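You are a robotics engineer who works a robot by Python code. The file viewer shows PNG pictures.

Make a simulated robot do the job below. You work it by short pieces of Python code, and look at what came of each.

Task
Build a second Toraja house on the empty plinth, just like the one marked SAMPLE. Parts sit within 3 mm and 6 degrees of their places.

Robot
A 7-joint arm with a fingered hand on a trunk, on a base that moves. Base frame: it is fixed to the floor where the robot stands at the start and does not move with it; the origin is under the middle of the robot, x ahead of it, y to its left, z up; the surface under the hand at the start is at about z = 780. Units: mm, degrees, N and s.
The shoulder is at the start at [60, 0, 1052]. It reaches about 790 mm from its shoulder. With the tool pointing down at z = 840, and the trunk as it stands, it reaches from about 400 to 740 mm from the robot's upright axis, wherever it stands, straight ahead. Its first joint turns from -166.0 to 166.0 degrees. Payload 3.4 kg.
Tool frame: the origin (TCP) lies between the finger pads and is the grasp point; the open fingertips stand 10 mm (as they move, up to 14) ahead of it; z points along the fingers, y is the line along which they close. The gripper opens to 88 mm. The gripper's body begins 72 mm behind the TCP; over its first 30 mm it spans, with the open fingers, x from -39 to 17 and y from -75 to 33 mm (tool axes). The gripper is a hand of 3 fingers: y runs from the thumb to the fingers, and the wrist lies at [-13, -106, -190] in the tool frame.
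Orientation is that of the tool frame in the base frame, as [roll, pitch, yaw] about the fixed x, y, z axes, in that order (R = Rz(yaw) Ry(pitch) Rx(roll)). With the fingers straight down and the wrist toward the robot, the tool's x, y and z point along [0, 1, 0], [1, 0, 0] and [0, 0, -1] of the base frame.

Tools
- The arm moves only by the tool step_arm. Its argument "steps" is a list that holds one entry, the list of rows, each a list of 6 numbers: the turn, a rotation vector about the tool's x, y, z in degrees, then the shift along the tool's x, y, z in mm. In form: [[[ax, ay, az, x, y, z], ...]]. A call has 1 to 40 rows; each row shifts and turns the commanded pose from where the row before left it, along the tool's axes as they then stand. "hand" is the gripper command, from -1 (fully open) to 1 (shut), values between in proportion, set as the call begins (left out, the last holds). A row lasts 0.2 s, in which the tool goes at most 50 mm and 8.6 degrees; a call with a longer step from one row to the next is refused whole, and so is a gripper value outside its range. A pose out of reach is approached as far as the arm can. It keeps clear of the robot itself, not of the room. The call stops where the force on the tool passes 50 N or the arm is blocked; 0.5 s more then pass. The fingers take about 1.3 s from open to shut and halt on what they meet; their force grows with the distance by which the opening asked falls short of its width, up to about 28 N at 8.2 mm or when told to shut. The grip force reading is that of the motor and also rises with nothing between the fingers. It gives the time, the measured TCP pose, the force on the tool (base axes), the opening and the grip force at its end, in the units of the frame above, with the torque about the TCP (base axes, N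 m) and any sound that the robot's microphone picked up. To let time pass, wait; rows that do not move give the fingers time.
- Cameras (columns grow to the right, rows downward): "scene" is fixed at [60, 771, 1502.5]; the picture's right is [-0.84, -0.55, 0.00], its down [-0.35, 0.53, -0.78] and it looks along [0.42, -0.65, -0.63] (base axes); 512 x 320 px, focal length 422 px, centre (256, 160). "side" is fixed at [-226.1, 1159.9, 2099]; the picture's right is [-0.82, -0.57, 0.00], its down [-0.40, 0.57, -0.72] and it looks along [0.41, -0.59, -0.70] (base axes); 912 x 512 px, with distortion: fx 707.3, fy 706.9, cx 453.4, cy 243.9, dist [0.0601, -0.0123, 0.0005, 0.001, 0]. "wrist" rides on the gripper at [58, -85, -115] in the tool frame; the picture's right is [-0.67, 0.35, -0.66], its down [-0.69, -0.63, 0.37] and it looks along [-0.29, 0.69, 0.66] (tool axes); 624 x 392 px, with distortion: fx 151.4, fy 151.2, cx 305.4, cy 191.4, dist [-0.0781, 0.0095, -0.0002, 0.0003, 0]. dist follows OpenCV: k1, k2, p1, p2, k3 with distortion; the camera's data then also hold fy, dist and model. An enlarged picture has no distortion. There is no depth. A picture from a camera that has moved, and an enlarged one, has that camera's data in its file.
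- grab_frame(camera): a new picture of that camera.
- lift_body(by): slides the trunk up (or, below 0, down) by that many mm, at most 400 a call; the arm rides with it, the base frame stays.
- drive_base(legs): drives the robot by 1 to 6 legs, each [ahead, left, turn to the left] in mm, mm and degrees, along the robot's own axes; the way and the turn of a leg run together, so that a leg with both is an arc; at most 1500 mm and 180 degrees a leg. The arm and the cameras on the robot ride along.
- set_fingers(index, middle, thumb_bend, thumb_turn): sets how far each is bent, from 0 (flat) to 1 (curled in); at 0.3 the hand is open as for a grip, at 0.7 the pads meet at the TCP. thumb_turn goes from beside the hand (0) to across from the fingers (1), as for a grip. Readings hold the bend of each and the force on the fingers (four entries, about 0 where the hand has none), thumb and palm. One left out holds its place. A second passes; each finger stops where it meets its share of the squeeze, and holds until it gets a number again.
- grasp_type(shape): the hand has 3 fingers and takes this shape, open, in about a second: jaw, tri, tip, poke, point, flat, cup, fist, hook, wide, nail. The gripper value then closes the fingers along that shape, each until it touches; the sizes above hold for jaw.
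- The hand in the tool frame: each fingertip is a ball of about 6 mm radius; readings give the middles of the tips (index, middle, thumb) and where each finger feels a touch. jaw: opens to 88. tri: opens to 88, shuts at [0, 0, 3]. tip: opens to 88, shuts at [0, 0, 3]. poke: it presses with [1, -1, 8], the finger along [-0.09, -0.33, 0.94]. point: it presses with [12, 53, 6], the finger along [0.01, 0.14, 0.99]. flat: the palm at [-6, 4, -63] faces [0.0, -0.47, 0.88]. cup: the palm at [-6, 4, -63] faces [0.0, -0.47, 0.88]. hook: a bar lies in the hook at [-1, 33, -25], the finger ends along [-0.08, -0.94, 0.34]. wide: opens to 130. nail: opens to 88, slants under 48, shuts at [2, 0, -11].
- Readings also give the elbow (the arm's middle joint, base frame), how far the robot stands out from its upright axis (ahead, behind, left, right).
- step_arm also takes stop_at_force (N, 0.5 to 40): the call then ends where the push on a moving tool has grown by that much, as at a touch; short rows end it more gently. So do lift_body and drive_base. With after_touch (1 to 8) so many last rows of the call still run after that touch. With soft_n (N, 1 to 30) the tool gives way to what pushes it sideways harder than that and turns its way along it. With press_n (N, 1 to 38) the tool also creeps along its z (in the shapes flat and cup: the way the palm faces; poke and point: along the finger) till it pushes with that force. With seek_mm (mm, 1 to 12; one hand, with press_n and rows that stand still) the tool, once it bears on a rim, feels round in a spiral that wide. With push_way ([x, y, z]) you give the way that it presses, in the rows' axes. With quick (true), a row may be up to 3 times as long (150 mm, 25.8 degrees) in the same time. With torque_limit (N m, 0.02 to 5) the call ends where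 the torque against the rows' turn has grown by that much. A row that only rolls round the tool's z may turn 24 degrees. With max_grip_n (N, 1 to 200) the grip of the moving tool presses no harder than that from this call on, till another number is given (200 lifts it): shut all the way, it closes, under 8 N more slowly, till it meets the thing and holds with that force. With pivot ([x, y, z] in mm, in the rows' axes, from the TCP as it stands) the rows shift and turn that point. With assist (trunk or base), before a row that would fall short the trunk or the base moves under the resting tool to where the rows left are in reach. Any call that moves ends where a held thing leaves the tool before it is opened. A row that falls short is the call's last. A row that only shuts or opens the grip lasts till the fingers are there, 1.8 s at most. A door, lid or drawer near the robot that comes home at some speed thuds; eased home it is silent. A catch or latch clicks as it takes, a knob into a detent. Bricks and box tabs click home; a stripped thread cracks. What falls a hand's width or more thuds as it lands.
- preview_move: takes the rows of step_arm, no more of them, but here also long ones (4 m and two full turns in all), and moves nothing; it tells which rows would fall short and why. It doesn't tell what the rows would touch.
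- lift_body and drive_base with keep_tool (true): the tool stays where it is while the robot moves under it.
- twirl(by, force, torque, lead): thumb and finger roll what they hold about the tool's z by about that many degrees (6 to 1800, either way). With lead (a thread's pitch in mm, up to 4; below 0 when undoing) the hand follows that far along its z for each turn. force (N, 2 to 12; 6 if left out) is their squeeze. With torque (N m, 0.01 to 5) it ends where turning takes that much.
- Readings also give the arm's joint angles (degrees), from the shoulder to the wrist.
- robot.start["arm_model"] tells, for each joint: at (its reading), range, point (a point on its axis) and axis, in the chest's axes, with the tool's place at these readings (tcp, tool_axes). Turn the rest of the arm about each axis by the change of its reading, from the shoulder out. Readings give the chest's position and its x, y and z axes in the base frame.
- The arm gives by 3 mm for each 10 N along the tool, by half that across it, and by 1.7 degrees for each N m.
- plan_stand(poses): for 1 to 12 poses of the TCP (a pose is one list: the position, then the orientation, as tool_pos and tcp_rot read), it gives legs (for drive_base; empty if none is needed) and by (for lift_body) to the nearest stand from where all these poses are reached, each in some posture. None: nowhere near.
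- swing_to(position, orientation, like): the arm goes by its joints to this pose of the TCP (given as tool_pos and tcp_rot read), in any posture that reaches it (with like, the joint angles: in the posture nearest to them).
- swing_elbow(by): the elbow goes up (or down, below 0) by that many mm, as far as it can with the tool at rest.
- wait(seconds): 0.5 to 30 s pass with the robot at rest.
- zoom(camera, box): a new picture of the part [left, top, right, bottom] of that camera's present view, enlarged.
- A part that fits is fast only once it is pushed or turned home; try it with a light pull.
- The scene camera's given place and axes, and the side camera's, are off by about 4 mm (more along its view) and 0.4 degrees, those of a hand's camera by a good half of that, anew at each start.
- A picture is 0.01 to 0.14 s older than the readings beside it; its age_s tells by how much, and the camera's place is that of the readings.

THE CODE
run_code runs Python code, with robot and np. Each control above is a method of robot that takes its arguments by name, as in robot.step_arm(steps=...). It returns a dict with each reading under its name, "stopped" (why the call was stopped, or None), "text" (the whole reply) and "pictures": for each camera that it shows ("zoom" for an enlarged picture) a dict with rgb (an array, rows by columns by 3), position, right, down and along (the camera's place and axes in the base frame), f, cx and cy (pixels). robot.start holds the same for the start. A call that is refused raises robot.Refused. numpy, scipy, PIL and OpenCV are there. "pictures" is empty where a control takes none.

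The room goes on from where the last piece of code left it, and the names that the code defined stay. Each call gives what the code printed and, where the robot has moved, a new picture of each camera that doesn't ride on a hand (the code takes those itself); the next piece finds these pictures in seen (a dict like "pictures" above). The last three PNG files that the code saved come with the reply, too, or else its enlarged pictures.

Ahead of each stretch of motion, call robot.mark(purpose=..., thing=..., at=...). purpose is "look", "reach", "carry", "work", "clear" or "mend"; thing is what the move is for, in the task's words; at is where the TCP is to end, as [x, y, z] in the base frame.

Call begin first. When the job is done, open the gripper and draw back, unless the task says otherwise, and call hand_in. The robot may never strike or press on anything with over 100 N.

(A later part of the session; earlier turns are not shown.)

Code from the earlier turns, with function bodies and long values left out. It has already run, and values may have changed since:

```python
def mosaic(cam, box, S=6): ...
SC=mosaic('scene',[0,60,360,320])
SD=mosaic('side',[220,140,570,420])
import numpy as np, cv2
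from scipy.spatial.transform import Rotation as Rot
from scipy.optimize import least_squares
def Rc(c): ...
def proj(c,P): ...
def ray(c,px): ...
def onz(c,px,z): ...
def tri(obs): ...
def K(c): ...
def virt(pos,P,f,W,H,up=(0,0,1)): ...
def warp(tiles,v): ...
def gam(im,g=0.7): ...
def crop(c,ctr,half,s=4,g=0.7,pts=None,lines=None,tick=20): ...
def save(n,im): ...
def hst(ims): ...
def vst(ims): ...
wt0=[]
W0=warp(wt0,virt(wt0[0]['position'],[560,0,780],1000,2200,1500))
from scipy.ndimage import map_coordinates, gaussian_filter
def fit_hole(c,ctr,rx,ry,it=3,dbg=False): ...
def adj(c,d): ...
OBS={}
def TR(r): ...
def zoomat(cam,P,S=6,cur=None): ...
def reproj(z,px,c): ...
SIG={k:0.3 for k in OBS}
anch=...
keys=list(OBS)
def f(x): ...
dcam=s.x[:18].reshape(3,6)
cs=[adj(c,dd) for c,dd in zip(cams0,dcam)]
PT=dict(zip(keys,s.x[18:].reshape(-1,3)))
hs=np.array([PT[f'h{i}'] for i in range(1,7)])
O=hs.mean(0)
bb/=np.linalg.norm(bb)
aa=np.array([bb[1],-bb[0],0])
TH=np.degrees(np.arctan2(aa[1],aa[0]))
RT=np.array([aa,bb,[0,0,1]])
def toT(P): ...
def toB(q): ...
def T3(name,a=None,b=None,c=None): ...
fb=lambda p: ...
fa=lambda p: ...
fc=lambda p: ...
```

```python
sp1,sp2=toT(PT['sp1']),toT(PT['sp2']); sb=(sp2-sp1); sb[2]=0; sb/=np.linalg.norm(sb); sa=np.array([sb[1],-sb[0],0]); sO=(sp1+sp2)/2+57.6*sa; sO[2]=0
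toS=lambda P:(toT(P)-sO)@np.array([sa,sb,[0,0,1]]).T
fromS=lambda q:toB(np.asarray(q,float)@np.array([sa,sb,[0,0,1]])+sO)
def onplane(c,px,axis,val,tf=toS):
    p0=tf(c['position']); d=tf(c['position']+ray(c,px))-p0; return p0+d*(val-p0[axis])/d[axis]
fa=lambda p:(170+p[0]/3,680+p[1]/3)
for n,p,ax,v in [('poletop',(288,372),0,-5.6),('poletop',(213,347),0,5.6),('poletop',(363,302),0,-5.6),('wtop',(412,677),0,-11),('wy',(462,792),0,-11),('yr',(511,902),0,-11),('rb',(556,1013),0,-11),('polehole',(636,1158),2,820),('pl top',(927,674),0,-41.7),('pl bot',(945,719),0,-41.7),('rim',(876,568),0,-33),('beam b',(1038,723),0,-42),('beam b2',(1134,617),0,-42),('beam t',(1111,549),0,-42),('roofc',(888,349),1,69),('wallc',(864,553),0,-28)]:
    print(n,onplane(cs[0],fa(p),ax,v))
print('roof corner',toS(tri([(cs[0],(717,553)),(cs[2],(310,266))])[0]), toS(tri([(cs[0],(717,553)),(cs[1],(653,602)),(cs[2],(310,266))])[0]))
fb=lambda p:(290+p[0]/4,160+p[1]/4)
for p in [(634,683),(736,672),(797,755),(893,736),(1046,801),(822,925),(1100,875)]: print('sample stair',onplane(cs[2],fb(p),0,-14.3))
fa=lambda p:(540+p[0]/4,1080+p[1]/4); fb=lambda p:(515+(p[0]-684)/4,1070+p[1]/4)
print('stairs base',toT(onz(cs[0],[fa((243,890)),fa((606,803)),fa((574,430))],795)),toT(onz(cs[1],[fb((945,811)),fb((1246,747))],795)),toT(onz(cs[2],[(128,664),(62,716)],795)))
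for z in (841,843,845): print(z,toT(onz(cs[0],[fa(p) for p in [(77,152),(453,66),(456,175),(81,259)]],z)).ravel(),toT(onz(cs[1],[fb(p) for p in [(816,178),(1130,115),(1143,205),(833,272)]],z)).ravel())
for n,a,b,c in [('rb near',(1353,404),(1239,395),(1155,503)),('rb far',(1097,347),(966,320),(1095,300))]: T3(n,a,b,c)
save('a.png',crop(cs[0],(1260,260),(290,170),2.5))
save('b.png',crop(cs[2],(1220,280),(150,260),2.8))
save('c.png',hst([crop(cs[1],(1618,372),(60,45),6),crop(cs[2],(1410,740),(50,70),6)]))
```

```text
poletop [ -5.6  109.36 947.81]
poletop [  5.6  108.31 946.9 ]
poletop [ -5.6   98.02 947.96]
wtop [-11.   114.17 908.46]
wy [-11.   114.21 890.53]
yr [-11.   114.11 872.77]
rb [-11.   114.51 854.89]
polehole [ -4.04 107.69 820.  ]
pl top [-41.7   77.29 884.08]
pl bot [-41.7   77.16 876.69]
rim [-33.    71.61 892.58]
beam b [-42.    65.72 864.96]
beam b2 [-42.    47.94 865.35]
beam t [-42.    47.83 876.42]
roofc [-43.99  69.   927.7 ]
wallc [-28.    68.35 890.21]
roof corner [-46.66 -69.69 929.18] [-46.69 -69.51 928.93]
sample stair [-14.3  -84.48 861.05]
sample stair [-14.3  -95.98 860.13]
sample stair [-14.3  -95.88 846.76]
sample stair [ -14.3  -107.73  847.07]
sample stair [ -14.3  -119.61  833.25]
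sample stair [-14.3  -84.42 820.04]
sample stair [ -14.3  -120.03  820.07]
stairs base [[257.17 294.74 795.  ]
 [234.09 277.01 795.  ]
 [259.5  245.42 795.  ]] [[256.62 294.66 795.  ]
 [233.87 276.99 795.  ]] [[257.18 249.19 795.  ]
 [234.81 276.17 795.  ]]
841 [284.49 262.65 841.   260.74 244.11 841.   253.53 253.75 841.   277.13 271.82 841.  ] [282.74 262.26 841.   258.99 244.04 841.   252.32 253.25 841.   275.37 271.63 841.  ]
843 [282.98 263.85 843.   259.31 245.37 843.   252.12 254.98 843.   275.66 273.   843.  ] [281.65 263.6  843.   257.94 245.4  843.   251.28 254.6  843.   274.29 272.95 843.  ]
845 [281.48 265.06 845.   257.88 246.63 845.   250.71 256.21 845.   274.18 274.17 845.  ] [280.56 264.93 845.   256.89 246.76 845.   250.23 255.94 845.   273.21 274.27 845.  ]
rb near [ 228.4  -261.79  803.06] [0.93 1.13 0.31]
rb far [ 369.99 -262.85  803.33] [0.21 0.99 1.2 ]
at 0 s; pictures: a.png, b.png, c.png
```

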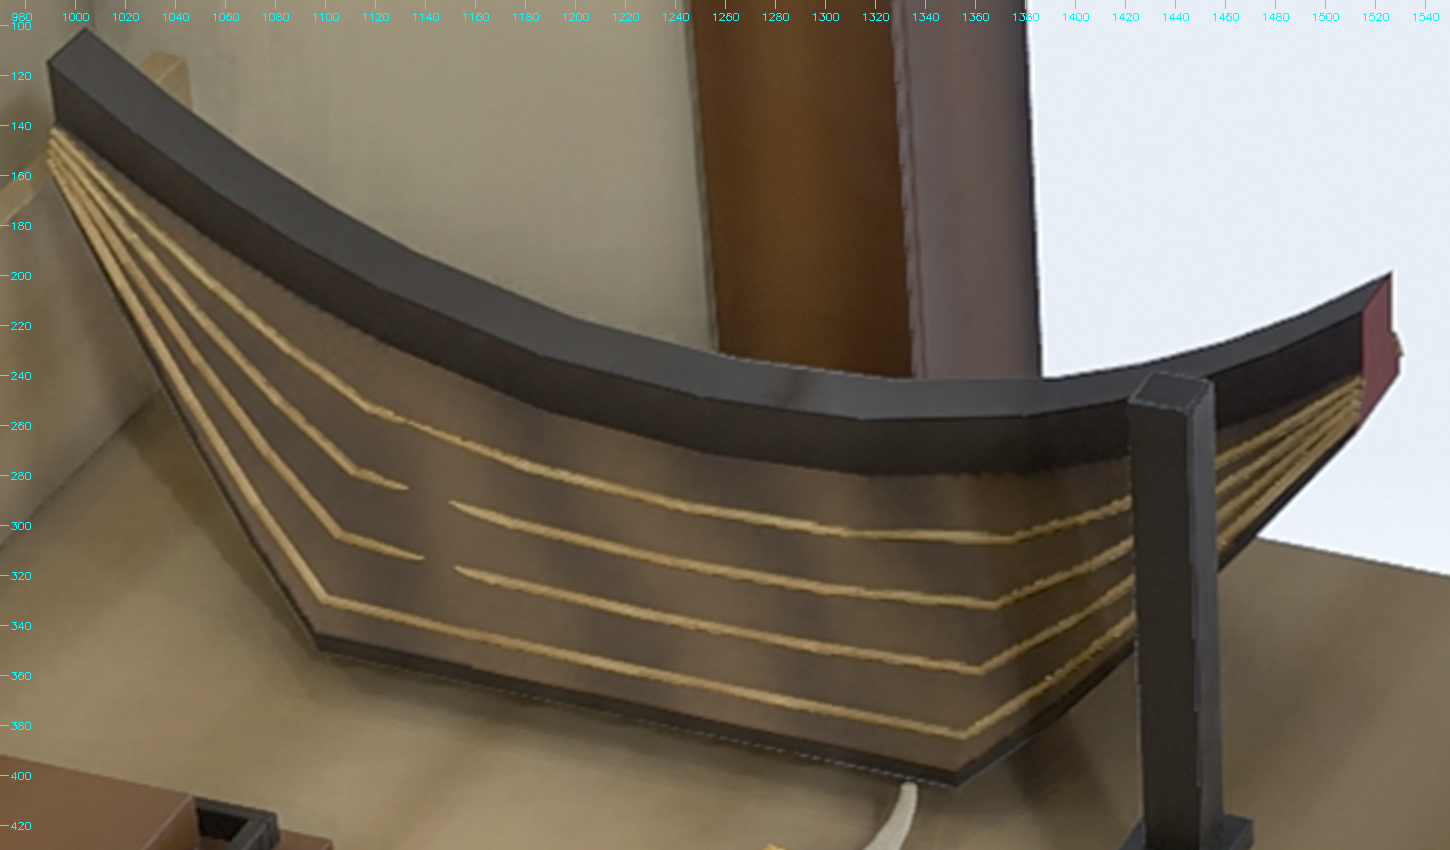

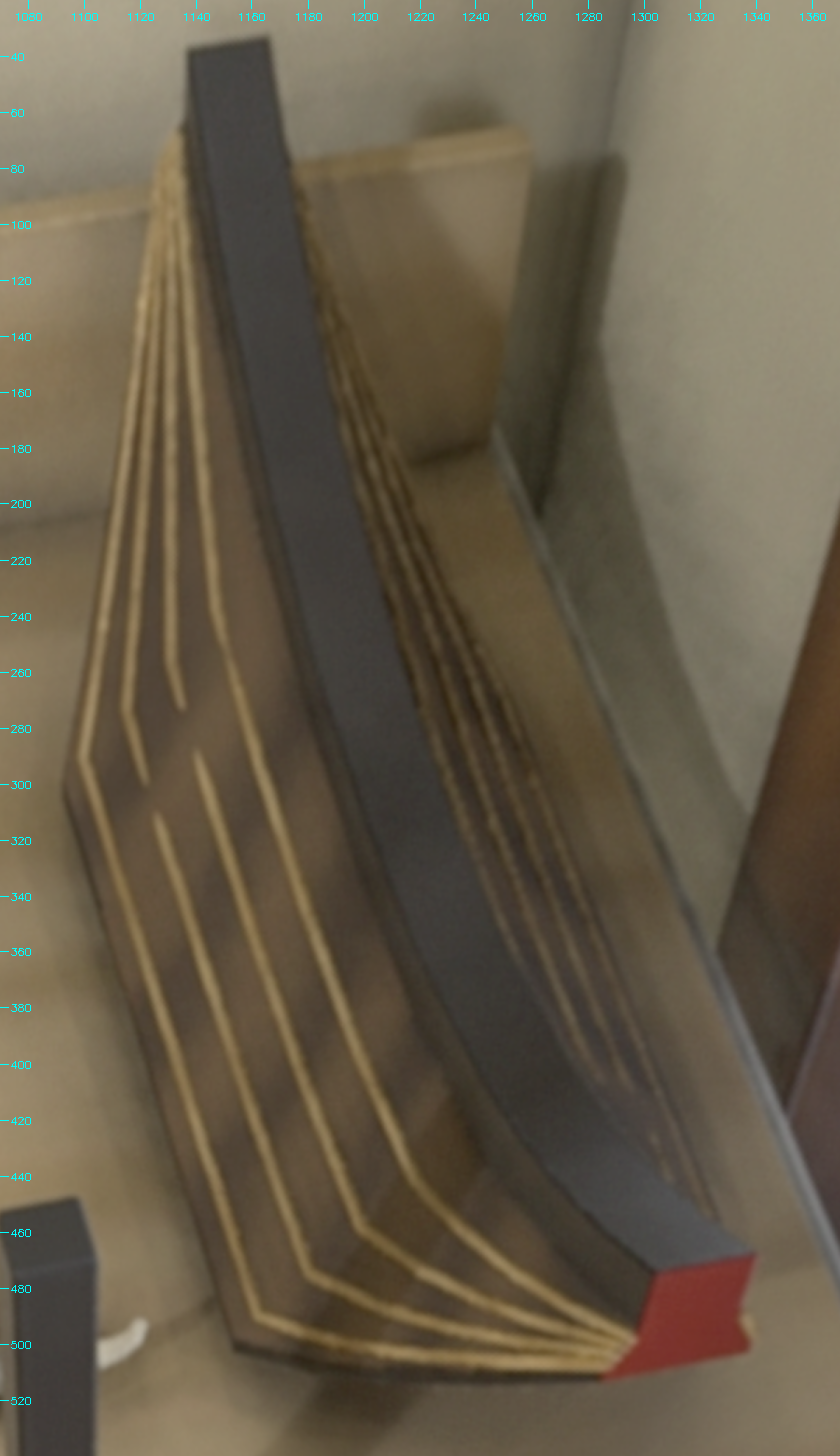

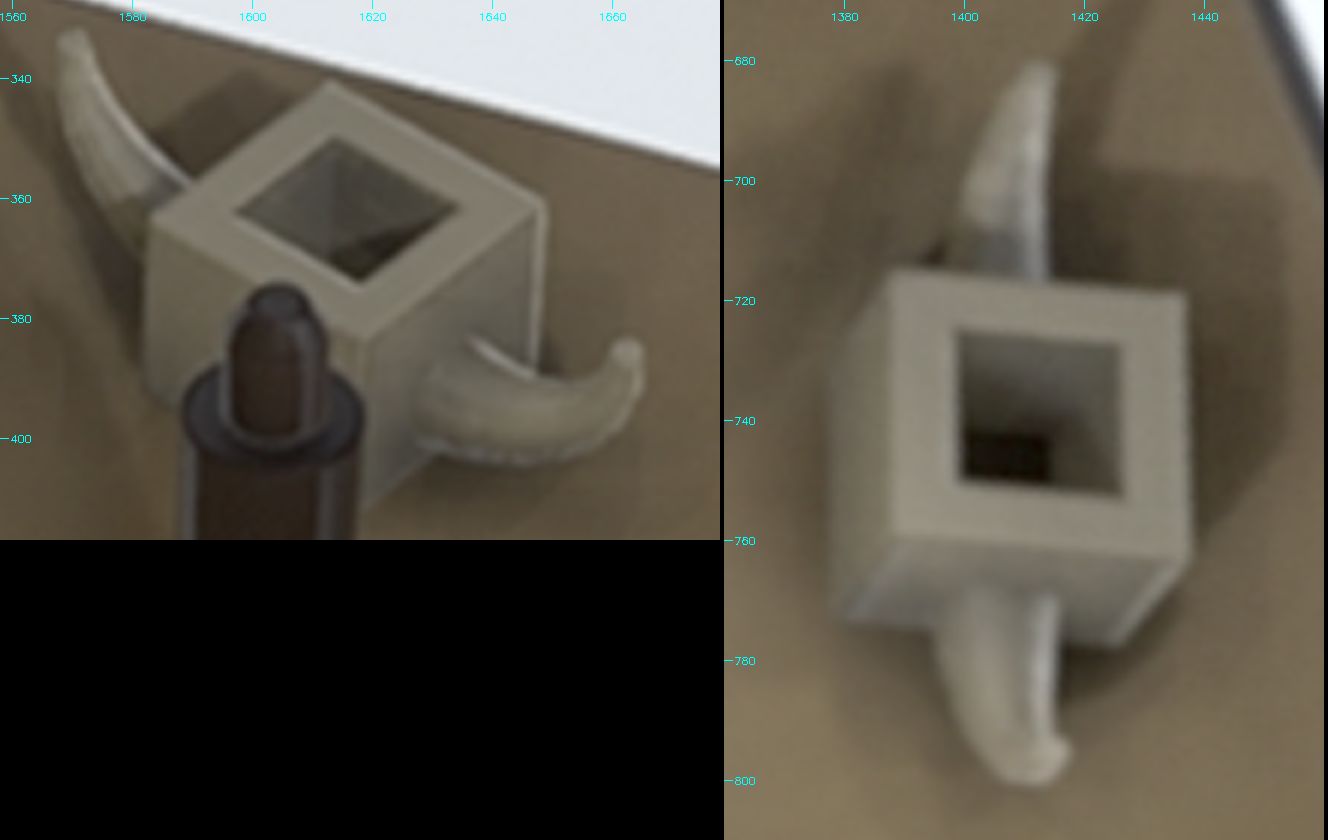

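```python
am=robot.start['arm_model']; Q0=np.array(am['at']); AP=np.array(am['point']); AX=np.array(am['axis']); AX/=np.linalg.norm(AX,axis=1)[:,None]; QR=np.array(am['range'])
def fk(q):
    R=np.eye(3); t=np.zeros(3); pts=[]
    for i in range(7):
        pts.append(R@AP[i]+t)
        Ri=Rot.from_rotvec(AX[i]*np.radians(q[i]-Q0[i])).as_matrix(); t=t+R@(AP[i]-Ri@AP[i]); R=R@Ri
    return R@np.array(am['tcp'])+t, R@np.array(am['tool_axes']).T, np.array(pts)
def Rz(a): return Rot.from_euler('z',a,degrees=True).as_matrix()
RD=np.array([[0,1,0],[1,0,0],[0,0,-1.]])
def Rtool(yawT,tx=0,ty=0): return Rz(yawT+TH)@RD@Rot.from_rotvec([tx,ty,0],degrees=True).as_matrix()
def ik(P,R,base=(0,0,0),zc=1052,q0=None):
    Rb=Rz(base[2]); p=Rb.T@(P-np.array([base[0],base[1],zc])); Rl=Rb.T@R
    q0=Q0.copy() if q0 is None else q0
    def f(q):
        a,b,_=fk(q); return np.r_[a-p,200*Rot.from_matrix(b@Rl.T).as_rotvec(),0.01*q[2]]
    s=least_squares(f,np.clip(q0,QR[:,0]+1,QR[:,1]-1),bounds=(QR[:,0],QR[:,1]),max_nfev=60)
    return s.x,np.linalg.norm(s.fun[:6])
print('robot in T',toT([0,0,0.]))
print('board edge',toT(onz(cs[2],[(590,1360),(1620,1095)],795)),'table edge',toT(onz(cs[2],[(620,1392),(1640,1122)],785)),toT(onz(cs[1],[(1454,1678),(2005,452)],785)))
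print('back board',toT(tri([(cs[0],(1043,113)),(cs[1],(905,45)),(cs[2],(1258,68))])[0]))
print('base front', onz(cs[2],[(1100,1303),(895,1340),(1308,1330)],200),onz(cs[2],[(1100,1303),(895,1340),(1308,1330)],300))
fb=lambda p:(1558+p[0]/6,327+p[1]/6); fc=lambda p:(1360+(p[0]-724)/6,670+p[1]/6)
print('white',toT(onz(cs[2],[fc(p) for p in [(891,269),(1186,291),(1192,558),(893,535)]],812.3)),toT(onz(cs[1],[fb(p) for p in [(152,214),(331,82),(544,207),(363,340)]],812.3)))
z1=robot.zoom(camera='side',box=[380,250,760,512])['pictures']['zoom']; save('a.png',gam(z1['rgb'],0.6))
z2=robot.zoom(camera='side',box=[340,0,720,220])['pictures']['zoom']; save('b.png',gam(z2['rgb'],0.7))
```

```text
robot in T [-437.42  -80.61    0.  ]
board edge [[ -94.21   40.67  795.  ]
 [ -95.46 -377.13  795.  ]] table edge [[-108.06   34.58  785.  ]
 [-107.84 -385.7   785.  ]] [[-115.47  326.19  785.  ]
 [-110.34 -381.11  785.  ]]
back board [ 455.13 -375.99  862.63]
base front [[ 258.77    1.33  200.  ]
 [ 231.52  185.42  200.  ]
 [ 235.39 -185.62  200.  ]] [[ 269.94    1.31  300.  ]
 [ 245.33  167.55  300.  ]
 [ 248.82 -167.5   300.  ]]
white [[  83.76 -334.7   812.3 ]
 [  76.83 -356.09  812.3 ]
 [  55.93 -348.7   812.3 ]
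 [  62.84 -327.43  812.3 ]] [[  83.56 -335.25  812.3 ]
 [  76.18 -355.57  812.3 ]
 [  55.64 -347.78  812.3 ]
 [  63.2  -327.44  812.3 ]]
at 0 s; pictures: a.png, b.png
```

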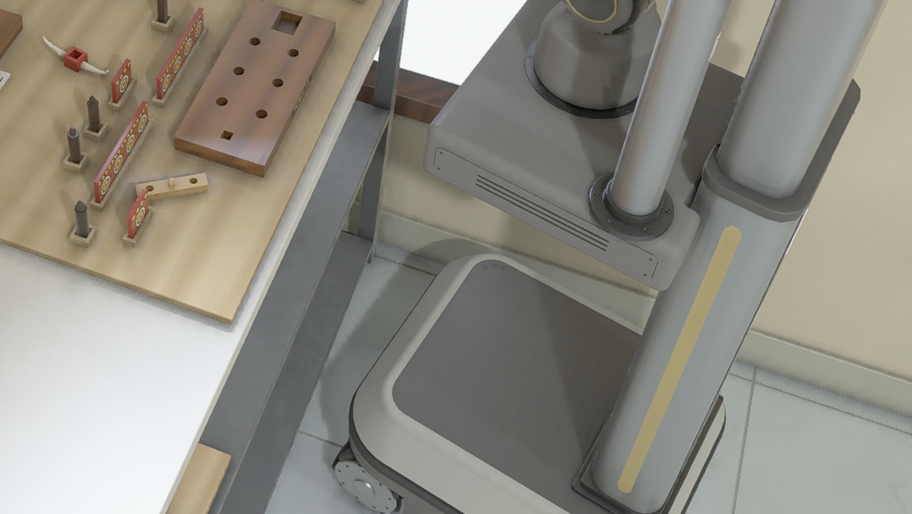

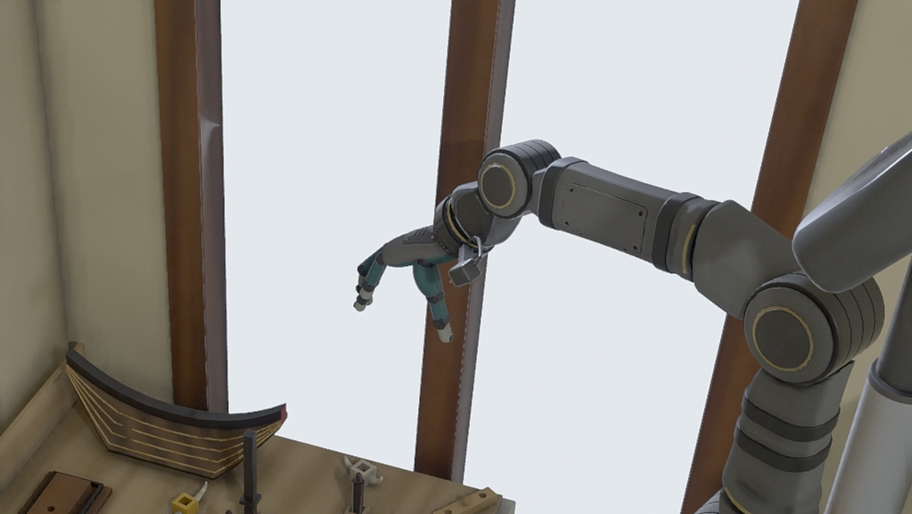

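```python
def vline(obs):
    A=[];b=[]
    for c,px in obs:
        d=ray(c,px)[:2]; n=np.array([-d[1],d[0]]); n/=np.linalg.norm(n); A.append(n); b.append(n@c['position'][:2])
    x=np.linalg.lstsq(np.array(A),np.array(b),rcond=None)[0]; return toT([x[0],x[1],0])[:2]
print('corner',vline([(cs[0],(1002,60)),(cs[2],(1297,20))]))
print('frame L',vline([(cs[0],(1246,100)),(cs[2],(1385,150))]))
print('leg',vline([(cs[0],(1925,900)),(cs[1],(1850,880)),(cs[2],(1310,1218))]),vline([(cs[1],(1922,850)),(cs[2],(1335,1212))]))
print('leg foot',toT(onz(cs[1],[(1828,1457)],0)),toT(onz(cs[0],[(1905,1402)],0)))
def rows_between(p0,R0,p1,R1,n=1):
    rows=[]; rv=Rot.from_matrix(R0.T@R1).as_rotvec()/n; R=R0.copy()
    for i in range(n):
        rows.append(list(np.degrees(rv))+list(R.T@(p1-p0)/n)); R=R@Rot.from_rotvec(rv).as_matrix()
    return rows
p0,R0=TR(robot.start)
def prev(qT,R,stand=None):
    P=toB(qT)
    if stand is not None:
        B=toB([stand[0],stand[1],0]); Rb=Rz(TH+stand[2]); P=Rb.T@(P-B); R=Rb.T@R
    r=robot.preview_move(steps=[[[float(x) for x in row] for row in rows_between(p0,R0,P,R)]])
    return r
r=prev([-26,-55,858],Rtool(0)); print(r.keys(),r['text'])
r=prev([0,0,892],Rtool(0),(-368,-120,0)); print(r['text'])
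r=prev([375,-127,810],Rtool(0),(-368,-120,0)); print(r['text'])
```

```text
corner [ 501.41 -414.8 ]
frame L [ 350.83 -407.57]
leg [ -93.42 -206.72] [-119.34 -269.32]
leg foot [[ -92.19 -359.93    0.  ]] [[ -94.76 -357.29    0.  ]]
dict_keys(['stopped', 'text', 'every row is in reach', 'fingertips at the last pose, as now bent (base frame)', 'pictures']) every row is in reach
fingertips at the last pose, as now bent (base frame): [[443.0, 130.0, 855.0], [447.0, 117.0, 854.0], [347.0, 104.0, 856.0]]
would fall short: row 1 (row 1: joint 4 at its end (1 is at the shoulder); short by 13.0 mm and 0.0 degrees; the last pose is in reach with the trunk moved by -50.0 mm; with assist the robot looks for a place from which the rows are in reach)
fingertips at the last pose, as now bent (base frame): [[417.0, 124.0, 889.0], [418.0, 110.0, 888.0], [318.0, 119.0, 891.0]]
would fall short: row 1 (row 1: the arm is stretched; short by 7.0 mm and 0.0 degrees; no clear posture reaches the last pose from here; it does with the base 100.0 mm ahead and 0.0 to the left; it does with the tool turned by [0.0, -30.0, 0.0] degrees about the base axes; with assist the robot looks for a place from which the rows are in reach)
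fingertips at the last pose, as now bent (base frame): [[792.0, -2.0, 807.0], [793.0, -16.0, 806.0], [693.0, -7.0, 808.0]]
at 0 s; pictures: scene, side
```

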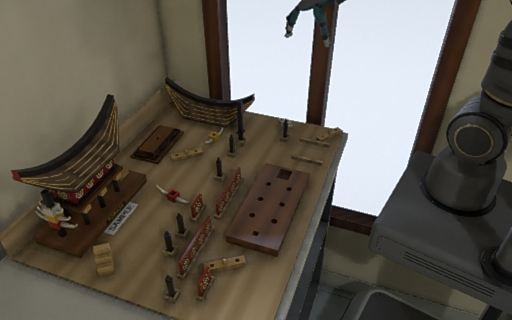

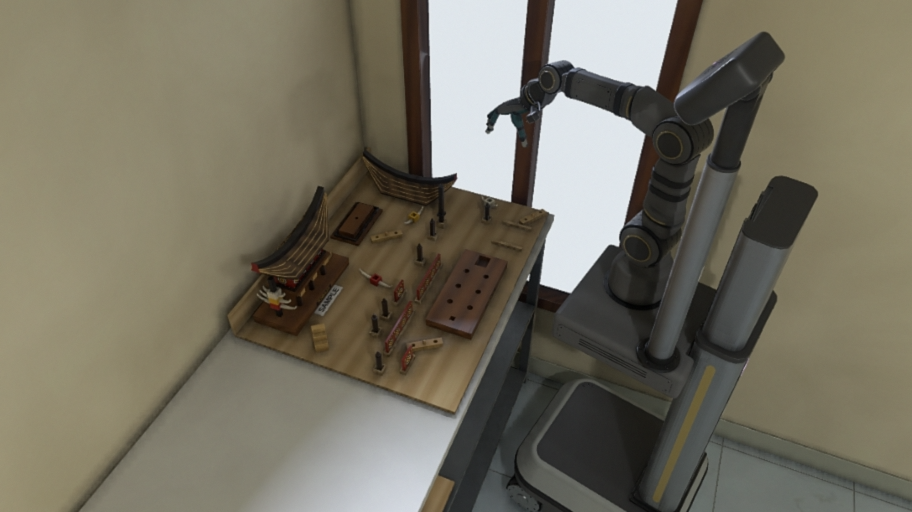

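```python
def chk(qT,R,stand,zc=1052):
    B=toB([stand[0],stand[1],0]); best=None
    P=toB(qT); Rb=Rz(TH); w=Rb.T@(P+R@np.array([-13,-106,-190])-B)-[60,0,zc]
    az=np.degrees(np.arctan2(w[1],w[0])); yT=np.degrees(np.arctan2(*(Rb.T@R)[[1,0],1]))
    q0=np.array([-az,-10,0,107,0,50,0.]); rel=yT-az
    q0[4]=np.clip(rel*0.5,-45,45); q0[6]=-np.clip(rel,-150,150)*0.9
    q,e=ik(P,R,(B[0],B[1],TH),zc,q0)
    return f'd={np.linalg.norm(w):.0f} rel={rel:.0f} err={e:.1f} q={np.round(q).astype(int)}'
print(chk([0,0,860],Rtool(40),(-437,-80)));print(chk([0,0,860],Rtool(-40),(-437,-80)))
M=(-385,70)
for n,q,R in [('stair pick',[262,266,828],Rtool(-51.5,0,15)),('stair place',[0,-96,843],Rtool(90,0,15)),('h4',[-26,-55,853],Rtool(30)),('h5',[-26,0,853],Rtool(40)),('h6',[-26,55,853],Rtool(60)),('h3',[26,55,853],Rtool(30)),
 ('beamA',[277,-109,803],Rtool(-49)),('beamB',[-61,-333,803],Rtool(-33)),('beamC',[35,185,803],Rtool(-55)),('bp1',[0,55,873],Rtool(-90)),('bp3',[0,-55,873],Rtool(-90)),
 ('pole',[160,-211,915],Rtool(0)),('polep',[0,102,930],Rtool(0)),('red',[229,46,806],Rtool(-102,0,22)),('redp',[0,102,866],Rtool(-90,0,22)),('yel',[241,-205,806],Rtool(-14,0,10)),('white',[70,-342,806],Rtool(-109)),('whitep',[0,102,902],Rtool(-90))]: print(n,chk(q,R,M))
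F=(-360,-140); print()
for n,q,R in [('floor',[375,-127,812],Rtool(0,5)),('floor-',[375,-127,812],Rtool(0,-5)),('floorp',[0,0,893],Rtool(0)),('L near',[-25,0,922],Rtool(0)),('L2',[105,171,833],Rtool(0)),('S2',[48,247,833],Rtool(0)),('Sp',[0,64,922],Rtool(-90)),('Sp',[0,-64,922],Rtool(90)),('roof',[298,-308,860],Rtool(-90,0,12)),('roofp',[0,0,985],Rtool(0,0,12))]: print(n,chk(q,R,F),chk(q,R,F,980))
```

```text
d=304 rel=40 err=0.0 q=[   0   16    0  131   84   23 -117]
d=319 rel=-66 err=0.0 q=[-26  19   0 127 -66  37 122]
stair pick d=532 rel=-78 err=0.0 q=[-27  63   0  59 -48  47 114]
stair place d=474 rel=125 err=0.0 q=[  35   48    0   84   22   83 -130]
h4 d=286 rel=72 err=0.0 q=[  42   15    0  135   68   38 -130]
h5 d=270 rel=73 err=0.0 q=[  33   13    0  139   68   38 -132]
h6 d=281 rel=84 err=0.0 q=[  24   14    0  136   61   43 -134]
h3 d=277 rel=47 err=0.0 q=[  17   14    0  137   86   26 -126]
beamA d=537 rel=-37 err=0.0 q=[ 12  66   0  56 -41  34  67]
beamB d=398 rel=32 err=0.0 q=[  65   39    0  107   87   19 -113]
beamC d=353 rel=-89 err=0.0 q=[-34  33   0 119 -59  45 138]
bp1 d=325 rel=-106 err=0.0 q=[-16  17   0 126 -43  58 137]
bp3 d=313 rel=-87 err=0.0 q=[  3  15   0 129 -54  48 128]
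pole d=483 rel=38 err=0.0 q=[ 38  40   0  80  39  36 -65]
polep d=230 rel=-5 err=2.3 q=[  3 -13   8 147  -9   9  13]
red d=510 rel=-113 err=0.0 q=[-11  61   0  69 -51  60 151]
redp d=279 rel=-120 err=0.0 q=[-54  17 -25 137 -54  46 172]
yel d=543 rel=19 err=0.0 q=[ 33  68   0  53  39  32 -44]
white d=521 rel=-73 err=0.0 q=[ 36  61   0  64 -46  52 101]
whitep d=343 rel=-114 err=0.0 q=[-24  16   0 121 -37  66 136]

floor d=587 rel=0 err=8.5 q=[ 0 87  3 14 -3 46  1] d=587 rel=0 err=7.8 q=[ 0 80  2 14 -2 53  1]
floor- d=556 rel=0 err=0.0 q=[ 0 72  0 44  0 22  0] d=553 rel=0 err=0.0 q=[ 0 64  0 46  0 28  0]
floorp d=234 rel=-33 err=0.0 q=[-33  -3   0 147 -79  20 106] d=254 rel=-33 err=0.0 q=[-33 -16   0 142 -44  29  68]
L near d=220 rel=-37 err=9.0 q=[-35 -11   2 147 -55  26  84] d=249 rel=-37 err=0.0 q=[-37 -25   0 143 -38  36  63]
L2 d=423 rel=-45 err=0.0 q=[-45  39   0  99 -64  28  99] d=424 rel=-45 err=0.0 q=[-45  30   0  99 -50  34  83]
S2 d=446 rel=-57 err=0.0 q=[-57  43   0  92 -57  37 102] d=448 rel=-57 err=0.0 q=[-57  34   0  92 -48  43  90]
Sp d=427 rel=-137 err=0.0 q=[-47  28   0  98 -24  84 147] d=443 rel=-137 err=0.0 q=[-47  21   0  94 -24  94 142]
Sp d=320 rel=95 err=0.0 q=[   5    8    0  127   45   59 -124] d=341 rel=95 err=0.0 q=[   5   -1    0  122   40   69 -114]
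roof d=549 rel=-84 err=0.0 q=[  6  64   0  49 -43  59 108] d=553 rel=-84 err=0.0 q=[  6  58   0  46 -40  65 102]
roofp d=243 rel=-24 err=0.0 q=[-25 -22   0 145 -17  20  43] d=284 rel=-24 err=0.0 q=[-25 -29   0 135 -10  35  35]
at 0 s; pictures: none, as the robot has not moved
```

```python
src4=r'''
WV=[]   # raw wrist views
def wraw(P,half_deg=20,f=1000,asp=1.0,S=6):
    """zoom tiles of the wrist camera round P, warped to an upright pinhole view"""
    c=robot.grab_frame(camera='wrist')['pictures']['wrist']
    Hh=int(2*f*np.tan(np.radians(half_deg))); W=int(Hh*asp)
    v=virt(c['position'],P,f,W,Hh)
    g=np.stack(np.meshgrid(np.linspace(0,W,25),np.linspace(0,Hh,25)),-1).reshape(-1,2)
    d=ray(v,g); ok=d@Rc(c)[2]>0.2; q=proj(c,c['position']+100*d[ok]); q=q[(q[:,0]>0)&(q[:,0]<624)&(q[:,1]>0)&(q[:,1]<392)]
    w,h=624/S,392/S; lo=q.min(0)-2; hi=q.max(0)+2; tiles=[]
    nx=max(1,int(np.ceil((hi[0]-lo[0]-w)/(0.85*w)))+1); ny=max(1,int(np.ceil((hi[1]-lo[1]-h)/(0.85*h)))+1)
    for y in (np.linspace(lo[1],hi[1]-h,ny) if ny>1 else [(lo[1]+hi[1]-h)/2]):
        for x in (np.linspace(lo[0],hi[0]-w,nx) if nx>1 else [(lo[0]+hi[0]-w)/2]):
            x0=float(np.clip(x,0,624-w)); y0=float(np.clip(y,0,392-h))
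            if not ((q[:,0]>x0)&(q[:,0]<x0+w)&(q[:,1]>y0)&(q[:,1]<y0+h)).any(): continue
            tiles.append(robot.zoom(camera='wrist',box=[x0,y0,x0+w,y0+h])['pictures']['zoom'])
    o=warp(tiles,v); o['Rw']=Rc(c); o['full']=c; o['rd']=dict(CUR); return o
def wadj(v,d,e=None):
    """mount correction d (camera axes), e: extra in base axes"""
    Rw=v['Rw']; dd=np.r_[d[:3]@Rw,d[3:]@Rw]
    if e is not None: dd=dd+e
    return adj(v,dd)
def ortho(c,ctrT,z,half,res=0.2):
    if np.isscalar(half): half=(half,half)
    a=ctrT[0]+half[0]-np.arange(0,2*half[0],res); b=ctrT[1]+half[1]-np.arange(0,2*half[1],res)
    A,B=np.meshgrid(a,b,indexing='ij'); q=proj(c,toB(np.stack([A,B,np.full_like(A,z)],-1))).astype(np.float32)
    return cv2.remap(c['rgb'],q[...,0],q[...,1],cv2.INTER_CUBIC)
def circ(c,P,r,w=(2.5,1.0,0.6),sel=None):
    """fit a dark round hole in the horizontal plane of P; gives pixel of its middle, point, radius, rms, share"""
    g=gaussian_filter(c['rgb'].astype(np.float32).mean(2),0.7); P=np.array(P,float); th=np.linspace(0,2*np.pi,90,endpoint=False); u=np.stack([np.cos(th),np.sin(th),0*th],1)
    for ww in w:
        s=np.linspace(r-ww,r+ww,81); X=P+u[:,None]*s[None,:,None]; q=proj(c,X)
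        v=map_coordinates(g,[q[...,1],q[...,0]],order=1,mode='nearest'); gr=gaussian_filter(np.gradient(v,axis=1),(0,3)); j=gr.argmax(1); st=gr.max(1)
        k=(st>0.25*np.median(st))&(j>0)&(j<80); pts=X[np.arange(90),j][k][:,:2]
        if len(pts)<20: return None
        o=least_squares(lambda x:np.linalg.norm(pts-x[:2],axis=1)-x[2],[P[0],P[1],r],loss='cauchy',f_scale=0.12); P[:2]=o.x[:2]; r=o.x[2]
    return proj(c,P),P,r,np.median(np.abs(o.fun)),np.mean(np.abs(o.fun)<0.25)*len(pts)/90
CUR={}
def upd(r,show=True):
    CUR.clear(); CUR.update({k:v for k,v in r.items() if k not in('pictures',)})
    if show:
        p,R=TR(r); y=np.degrees(np.arctan2(R[1,1],R[0,1]))-TH
        print(f"t={r['t']} T={toT(p)} yaw={y:.1f} rot={r['tcp_rot']} F={r['force']} gap={r['finger_gap']} ff={r['finger forces']} q={r['joint angles']} stop={r['stopped']}")
    return r
def mark(purpose,thing,qT): robot.mark(purpose=purpose,thing=thing,at=[round(float(x),1) for x in toB(qT)])
'''
open('h4.py','w').write(src4); exec(src4)
W0['Rw']=Rc(wt0[0]); W0['rd']={k:v for k,v in robot.start.items() if k!='pictures'}
print('chest corner',tri([(adj(robot.start['pictures']['scene'],dcam[0]),(372,232)),(adj(robot.start['pictures']['side'],dcam[1]),(557,306))]),onz(robot.start['pictures']['side'],(557,306),850))
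mark('reach','post',[156,139.5,842])
r=upd(robot.drive_base(legs=[[25,153,12.6]])); print(r['robot x, y, heading'],toT(r['robot x, y, heading'][:2]+[0]))
r=upd(robot.lift_body(by=-55)); print(r['text'])
W1=wraw(toB([130,60,800]),half_deg=36,f=800,asp=1.6); save('a.png',cv2.resize(gam(W1['rgb'],0.8),None,fx=0.75,fy=0.75,interpolation=cv2.INTER_AREA))
```

```text
chest corner (array([187.63, 131.14, 836.54]), array([16.31, 16.31])) [193.99 137.37 850.  ]
t=1.4 T=[  65.34    8.26 1113.7 ] yaw=-0.2 rot=[-179.9, 0.1, 102.4] F=[-0.2, -0.4, -0.2] gap=87.7 ff=[0.1, 0.0, 0.1, 0.0, 0.0, 0.1] q=[7.4, -9.3, -5.4, 107.4, 9.6, 45.9, -17.4] stop=None
[9.1, 153.9, 12.3] [-394.85   67.56    0.  ]
t=2.6 T=[  65.32    9.09 1058.6 ] yaw=-0.2 rot=[180.0, 0.2, 102.4] F=[0.7, 0.9, 0.3] gap=87.7 ff=[0.0, 0.1, 0.1, 0.0, 0.0, 0.1] q=[7.4, -9.3, -5.4, 107.4, 9.6, 46.0, -17.5] stop=None
t: 2.6
tool_pos: [470.9, 197.6, 1058.6]
tcp_rot: [180.0, 0.2, 102.4]
force: [0.7, 0.9, 0.3]
ft_torque: [0.0, 0.01, 0.03]
finger_gap: 87.7
finger_force: 0.0
shape: jaw
bend: [0.3, 0.3, 0.3, 0.97]
finger forces: [0.0, 0.1, 0.1, 0.0, 0.0, 0.1]
fingertips: [[4.8, 49.0, 2.3], [-8.9, 50.5, 3.3], [0.0, -49.8, 1.0]]
joint angles: [7.4, -9.3, -5.4, 107.4, 9.6, 46.0, -17.5]
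elbow: [60.1, 162.0, 1259.5]
trunk travel left (down, up): [-470.0, 120.0]
robot x, y, heading: [9.2, 153.7, 12.2]
stands out: [525.0, 280.0, 255.0, 272.0]
chest position: [7.0, 154.4, 996.4]
chest axes: [[0.9766, 0.2152, 0.0005], [-0.2152, 0.9766, -0.0005], [-0.0006, 0.0004, 1.0]]
at 3 s; pictures: scene, side, a.png
```

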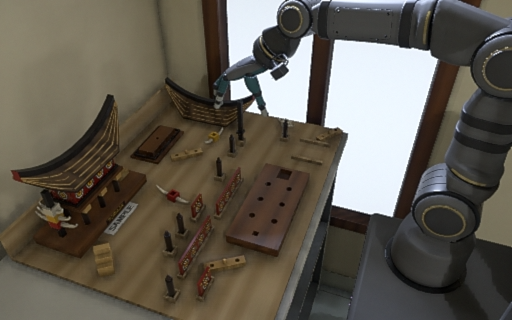

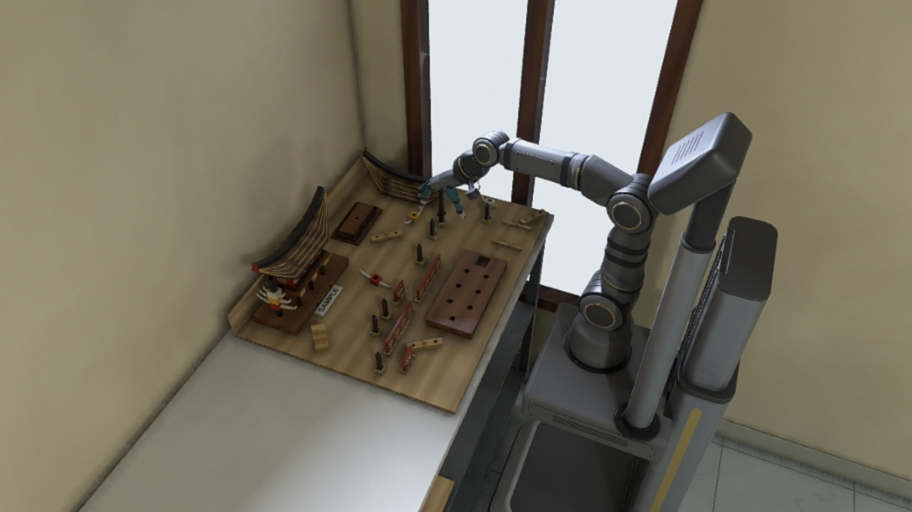

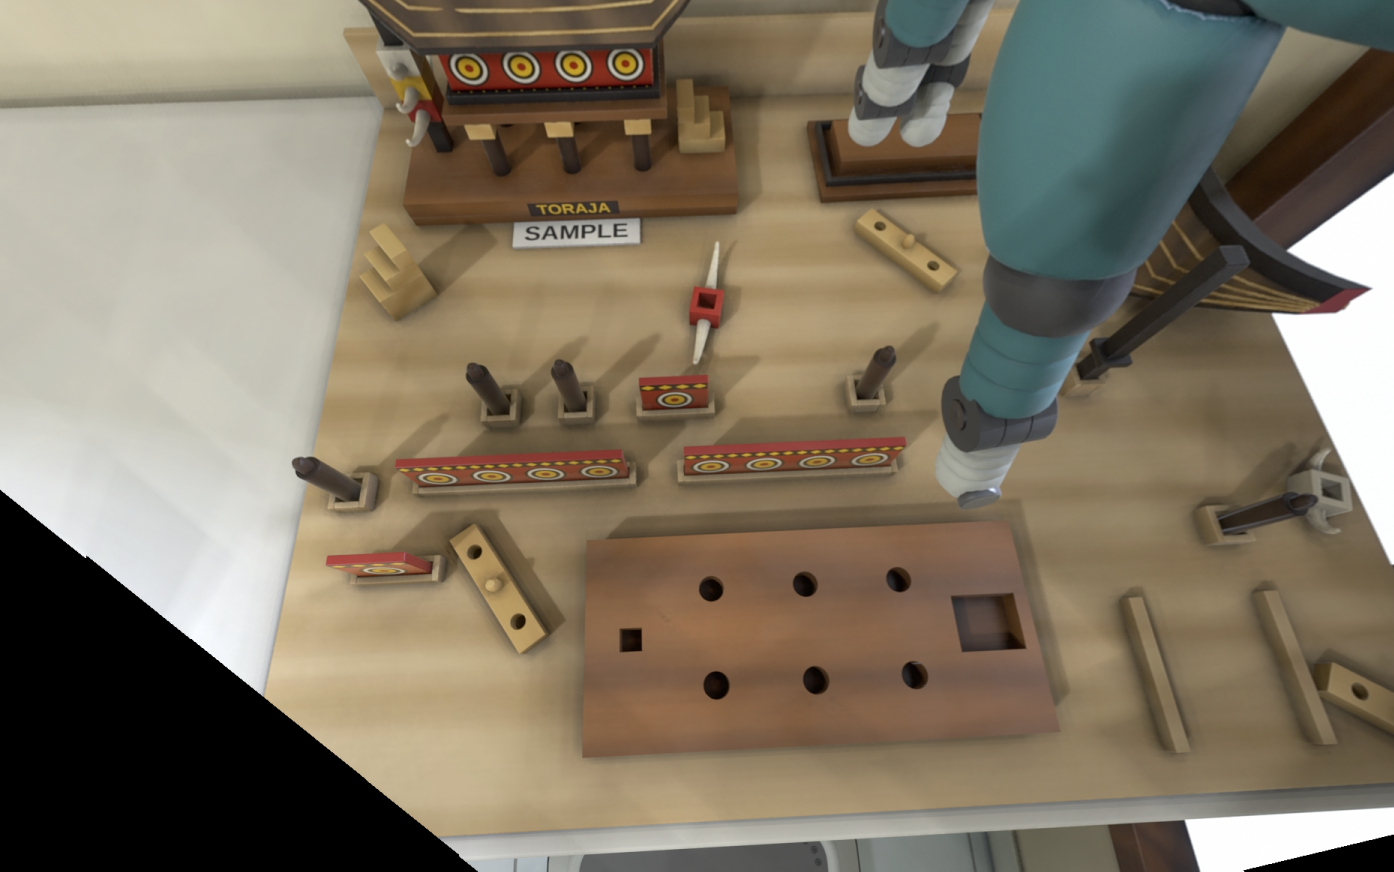

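```python
RAD={k:(7.45 if k[0]=='h' else 4.7) for k in ['h1','h2','h3','h4','h5','h6','fl','A1','A2','B1','B2','C1','C2']}
VIEWS=[SC,SD,W0]; DW=np.r_[Rc(wt0[0])@dcam[2,:3],Rc(wt0[0])@dcam[2,3:]]; EV={2:np.zeros(6)}
for k in ['pc1','pc2','rn1','sp2','pc3']: SIG[k]=3.
def camv(i,dc=None,dw=None,ev=None):
    dc=dcam if dc is None else dc; dw=DW if dw is None else dw; ev=EV if ev is None else ev
    return adj(VIEWS[i],dc[i]) if i<2 else wadj(VIEWS[i],dw,ev.get(i))
def addview(v,ks,verbose=True):
    VIEWS.append(v); i=len(VIEWS)-1; c=camv(i); EV[i]=np.zeros(6)
    for k in ks:
        q=proj(c,PT[k])
        if not(20<q[0]<v['W']-20 and 20<q[1]<v['H']-20): continue
        o=circ(c,PT[k],RAD[k],w=(3.,1.5,.8,.6))
        if o is None: continue
        ok=o[4]>0.55 and abs(o[2]-RAD[k])<0.35
        if verbose: print(k,toT(o[1])-toT(PT[k]),np.round(o[2:],2),ok)
        if ok: OBS[k].append((i,o[0]))
    return i
for i in range(3):
    c=camv(i)
    for k in RAD:
        for j,(ii,p) in enumerate(OBS[k]):
            if ii==i:
                o=circ(c,PT[k],RAD[k],w=(1.,.6,.6)); OBS[k][j]=(i,o[0]); print(k,np.round(o[2],2),np.round(o[0]-p,1),end='; ')
    print()
def BA():
    global dcam,DW,EV,PT,cs
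    wi=list(range(2,len(VIEWS))); n=18+6*len(wi)
    def un(x): return x[:12].reshape(2,6),x[12:18],dict(zip(wi,x[18:n].reshape(-1,6))),x[n:].reshape(-1,3)
    byv={i:[(j,p,SIG[k]) for j,k in enumerate(keys) for ii,p in OBS[k] if ii==i] for i in range(len(VIEWS))}
    byv={i:(np.array([a[0] for a in v]),np.array([a[1] for a in v]),np.array([a[2] for a in v])) for i,v in byv.items() if v}
    def f(x):
        dc,dw,ev,X=un(x); cc=[camv(i,dc,dw,ev) for i in range(len(VIEWS))]
        r=[(dc/np.array([4,4,4,.3,.3,.3])).ravel(),dw/np.array([2,2,2,.2,.2,.2])]+[e/np.array([.3,.3,.3,.08,.08,.08]) for e in ev.values()]
        for i,(j,p,s) in byv.items(): r.append(((proj(cc[i],X[j])-p)/s[:,None]).ravel())
        for i,p,P,s in anch: r.append((proj(cc[i],P)-p)/s)
        D=dict(zip(keys,X))
        for grp in (['h1','h2','h3','h4','h5','h6','pc1','pc2','pc3','sp1','sp2'],['A1','A2','B1','B2','C1','C2'],['rn1','rn2','rf1','rf2'],['sr1','sr2','sr3','sr4']):
            z=np.array([D[k][2] for k in grp]); r.append((z-z.mean())/0.1)
        return np.concatenate(r)
    x0=np.r_[dcam[:2].ravel(),DW,np.concatenate([EV[i] for i in wi]),np.array([PT[k] for k in keys]).ravel()]
    s=least_squares(f,x0,loss='soft_l1',max_nfev=30); dcam,DW,EV,X=un(s.x); PT=dict(zip(keys,X)); cs=[camv(i) for i in range(3)]
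    sd=np.sqrt(np.diag(np.linalg.inv(s.jac.T@s.jac)))
    print('cost',round(s.cost,1),'DW',DW,sd[12:18]); print('EV',np.array(list(EV.values()))[-5:])
    hs=np.array([toT(PT[f'h{i}']) for i in range(1,7)]); print('plinth',hs.mean(0),'sd',sd[n:n+3],'span',(hs[2]-hs[0]+hs[5]-hs[3])/2)
addview(W1,['h1','h2','h3','h4','h5','h6','A1','A2','B1','C1','C2']); BA()
```

```text
h1 7.22 [ 0.  -0.1]; h2 7.21 [-0.  -0.1]; h3 7.19 [ 0.  -0.1]; h4 7.19 [ 0.1 -0.1]; h5 7.2 [ 0.  -0.1]; h6 7.2 [ 0.1 -0.1]; fl 4.84 [0. 0.]; A1 4.59 [-0.1  0. ]; A2 4.54 [ 0. -0.]; B1 4.55 [0.2 0. ]; B2 4.53 [-0.  -0.1]; C1 4.61 [ 0.  -0.1]; C2 4.64 [ 0.  -0.1]; 
h1 7.2 [ 0. -0.]; h2 7.23 [ 0.  -0.1]; h3 7.25 [ 0.  -0.1]; h4 7.22 [ 0.  -0.1]; h5 7.23 [ 0.  -0.1]; h6 7.25 [-0.  -0.1]; fl 4.87 [-0. -0.]; A1 4.59 [-0. -0.]; A2 4.58 [ 0.  -0.1]; B1 4.56 [-0. -0.]; B2 4.54 [-0.1 -0.1]; C1 4.63 [ 0. -0.]; C2 4.67 [ 0.  -0.1]; 
h1 7.17 [ 0.1 -0.1]; h2 7.18 [ 0.1 -0.1]; h3 7.22 [ 0.  -0.1]; h4 7.19 [ 0.  -0.1]; h5 7.22 [ 0.  -0.2]; h6 7.24 [ 0.  -0.2]; fl 4.62 [-0. -0.]; A1 4.41 [-0.1  0.1]; A2 4.42 [ 0.1 -0.1]; B1 4.44 [-0.1 -0.2]; B2 4.43 [-0.  -0.2]; 
h1 [1.03 1.19 0.  ] [7.17 0.06 1.  ] True
h2 [1.1  1.04 0.  ] [7.19 0.04 0.99] True
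h3 [1.12 0.92 0.  ] [7.17 0.06 0.97] True
h4 [1.07 1.29 0.  ] [7.17 0.04 0.94] True
h5 [1.13 1.09 0.  ] [7.19 0.05 0.99] True
h6 [1.15 1.06 0.  ] [7.14 0.05 1.  ] True
A1 [0.98 0.96 0.  ] [4.41 0.11 0.84] True
A2 [0.95 1.03 0.  ] [4.4  0.12 0.83] True
B1 [1.32 2.42 0.  ] [4.34 0.12 0.79] False
C1 [1.26 0.55 0.  ] [4.55 0.08 0.98] True
C2 [1.32 0.67 0.  ] [4.55 0.06 1.  ] True
cost 25.9 DW [ 2.15  0.2  -3.6   0.    0.12  0.01] [0.49 0.65 0.95 0.09 0.08 0.1 ]
EV [[ 0.1   0.04 -0.13  0.03 -0.05 -0.02]
 [-0.11 -0.08  0.19 -0.06  0.02  0.01]]
plinth [ -0.08   0.67 819.92] sd [0.73 0.76 1.16] span [  0.11 109.83  -0.01]
at 3 s; pictures: none, as the robot has not moved
```

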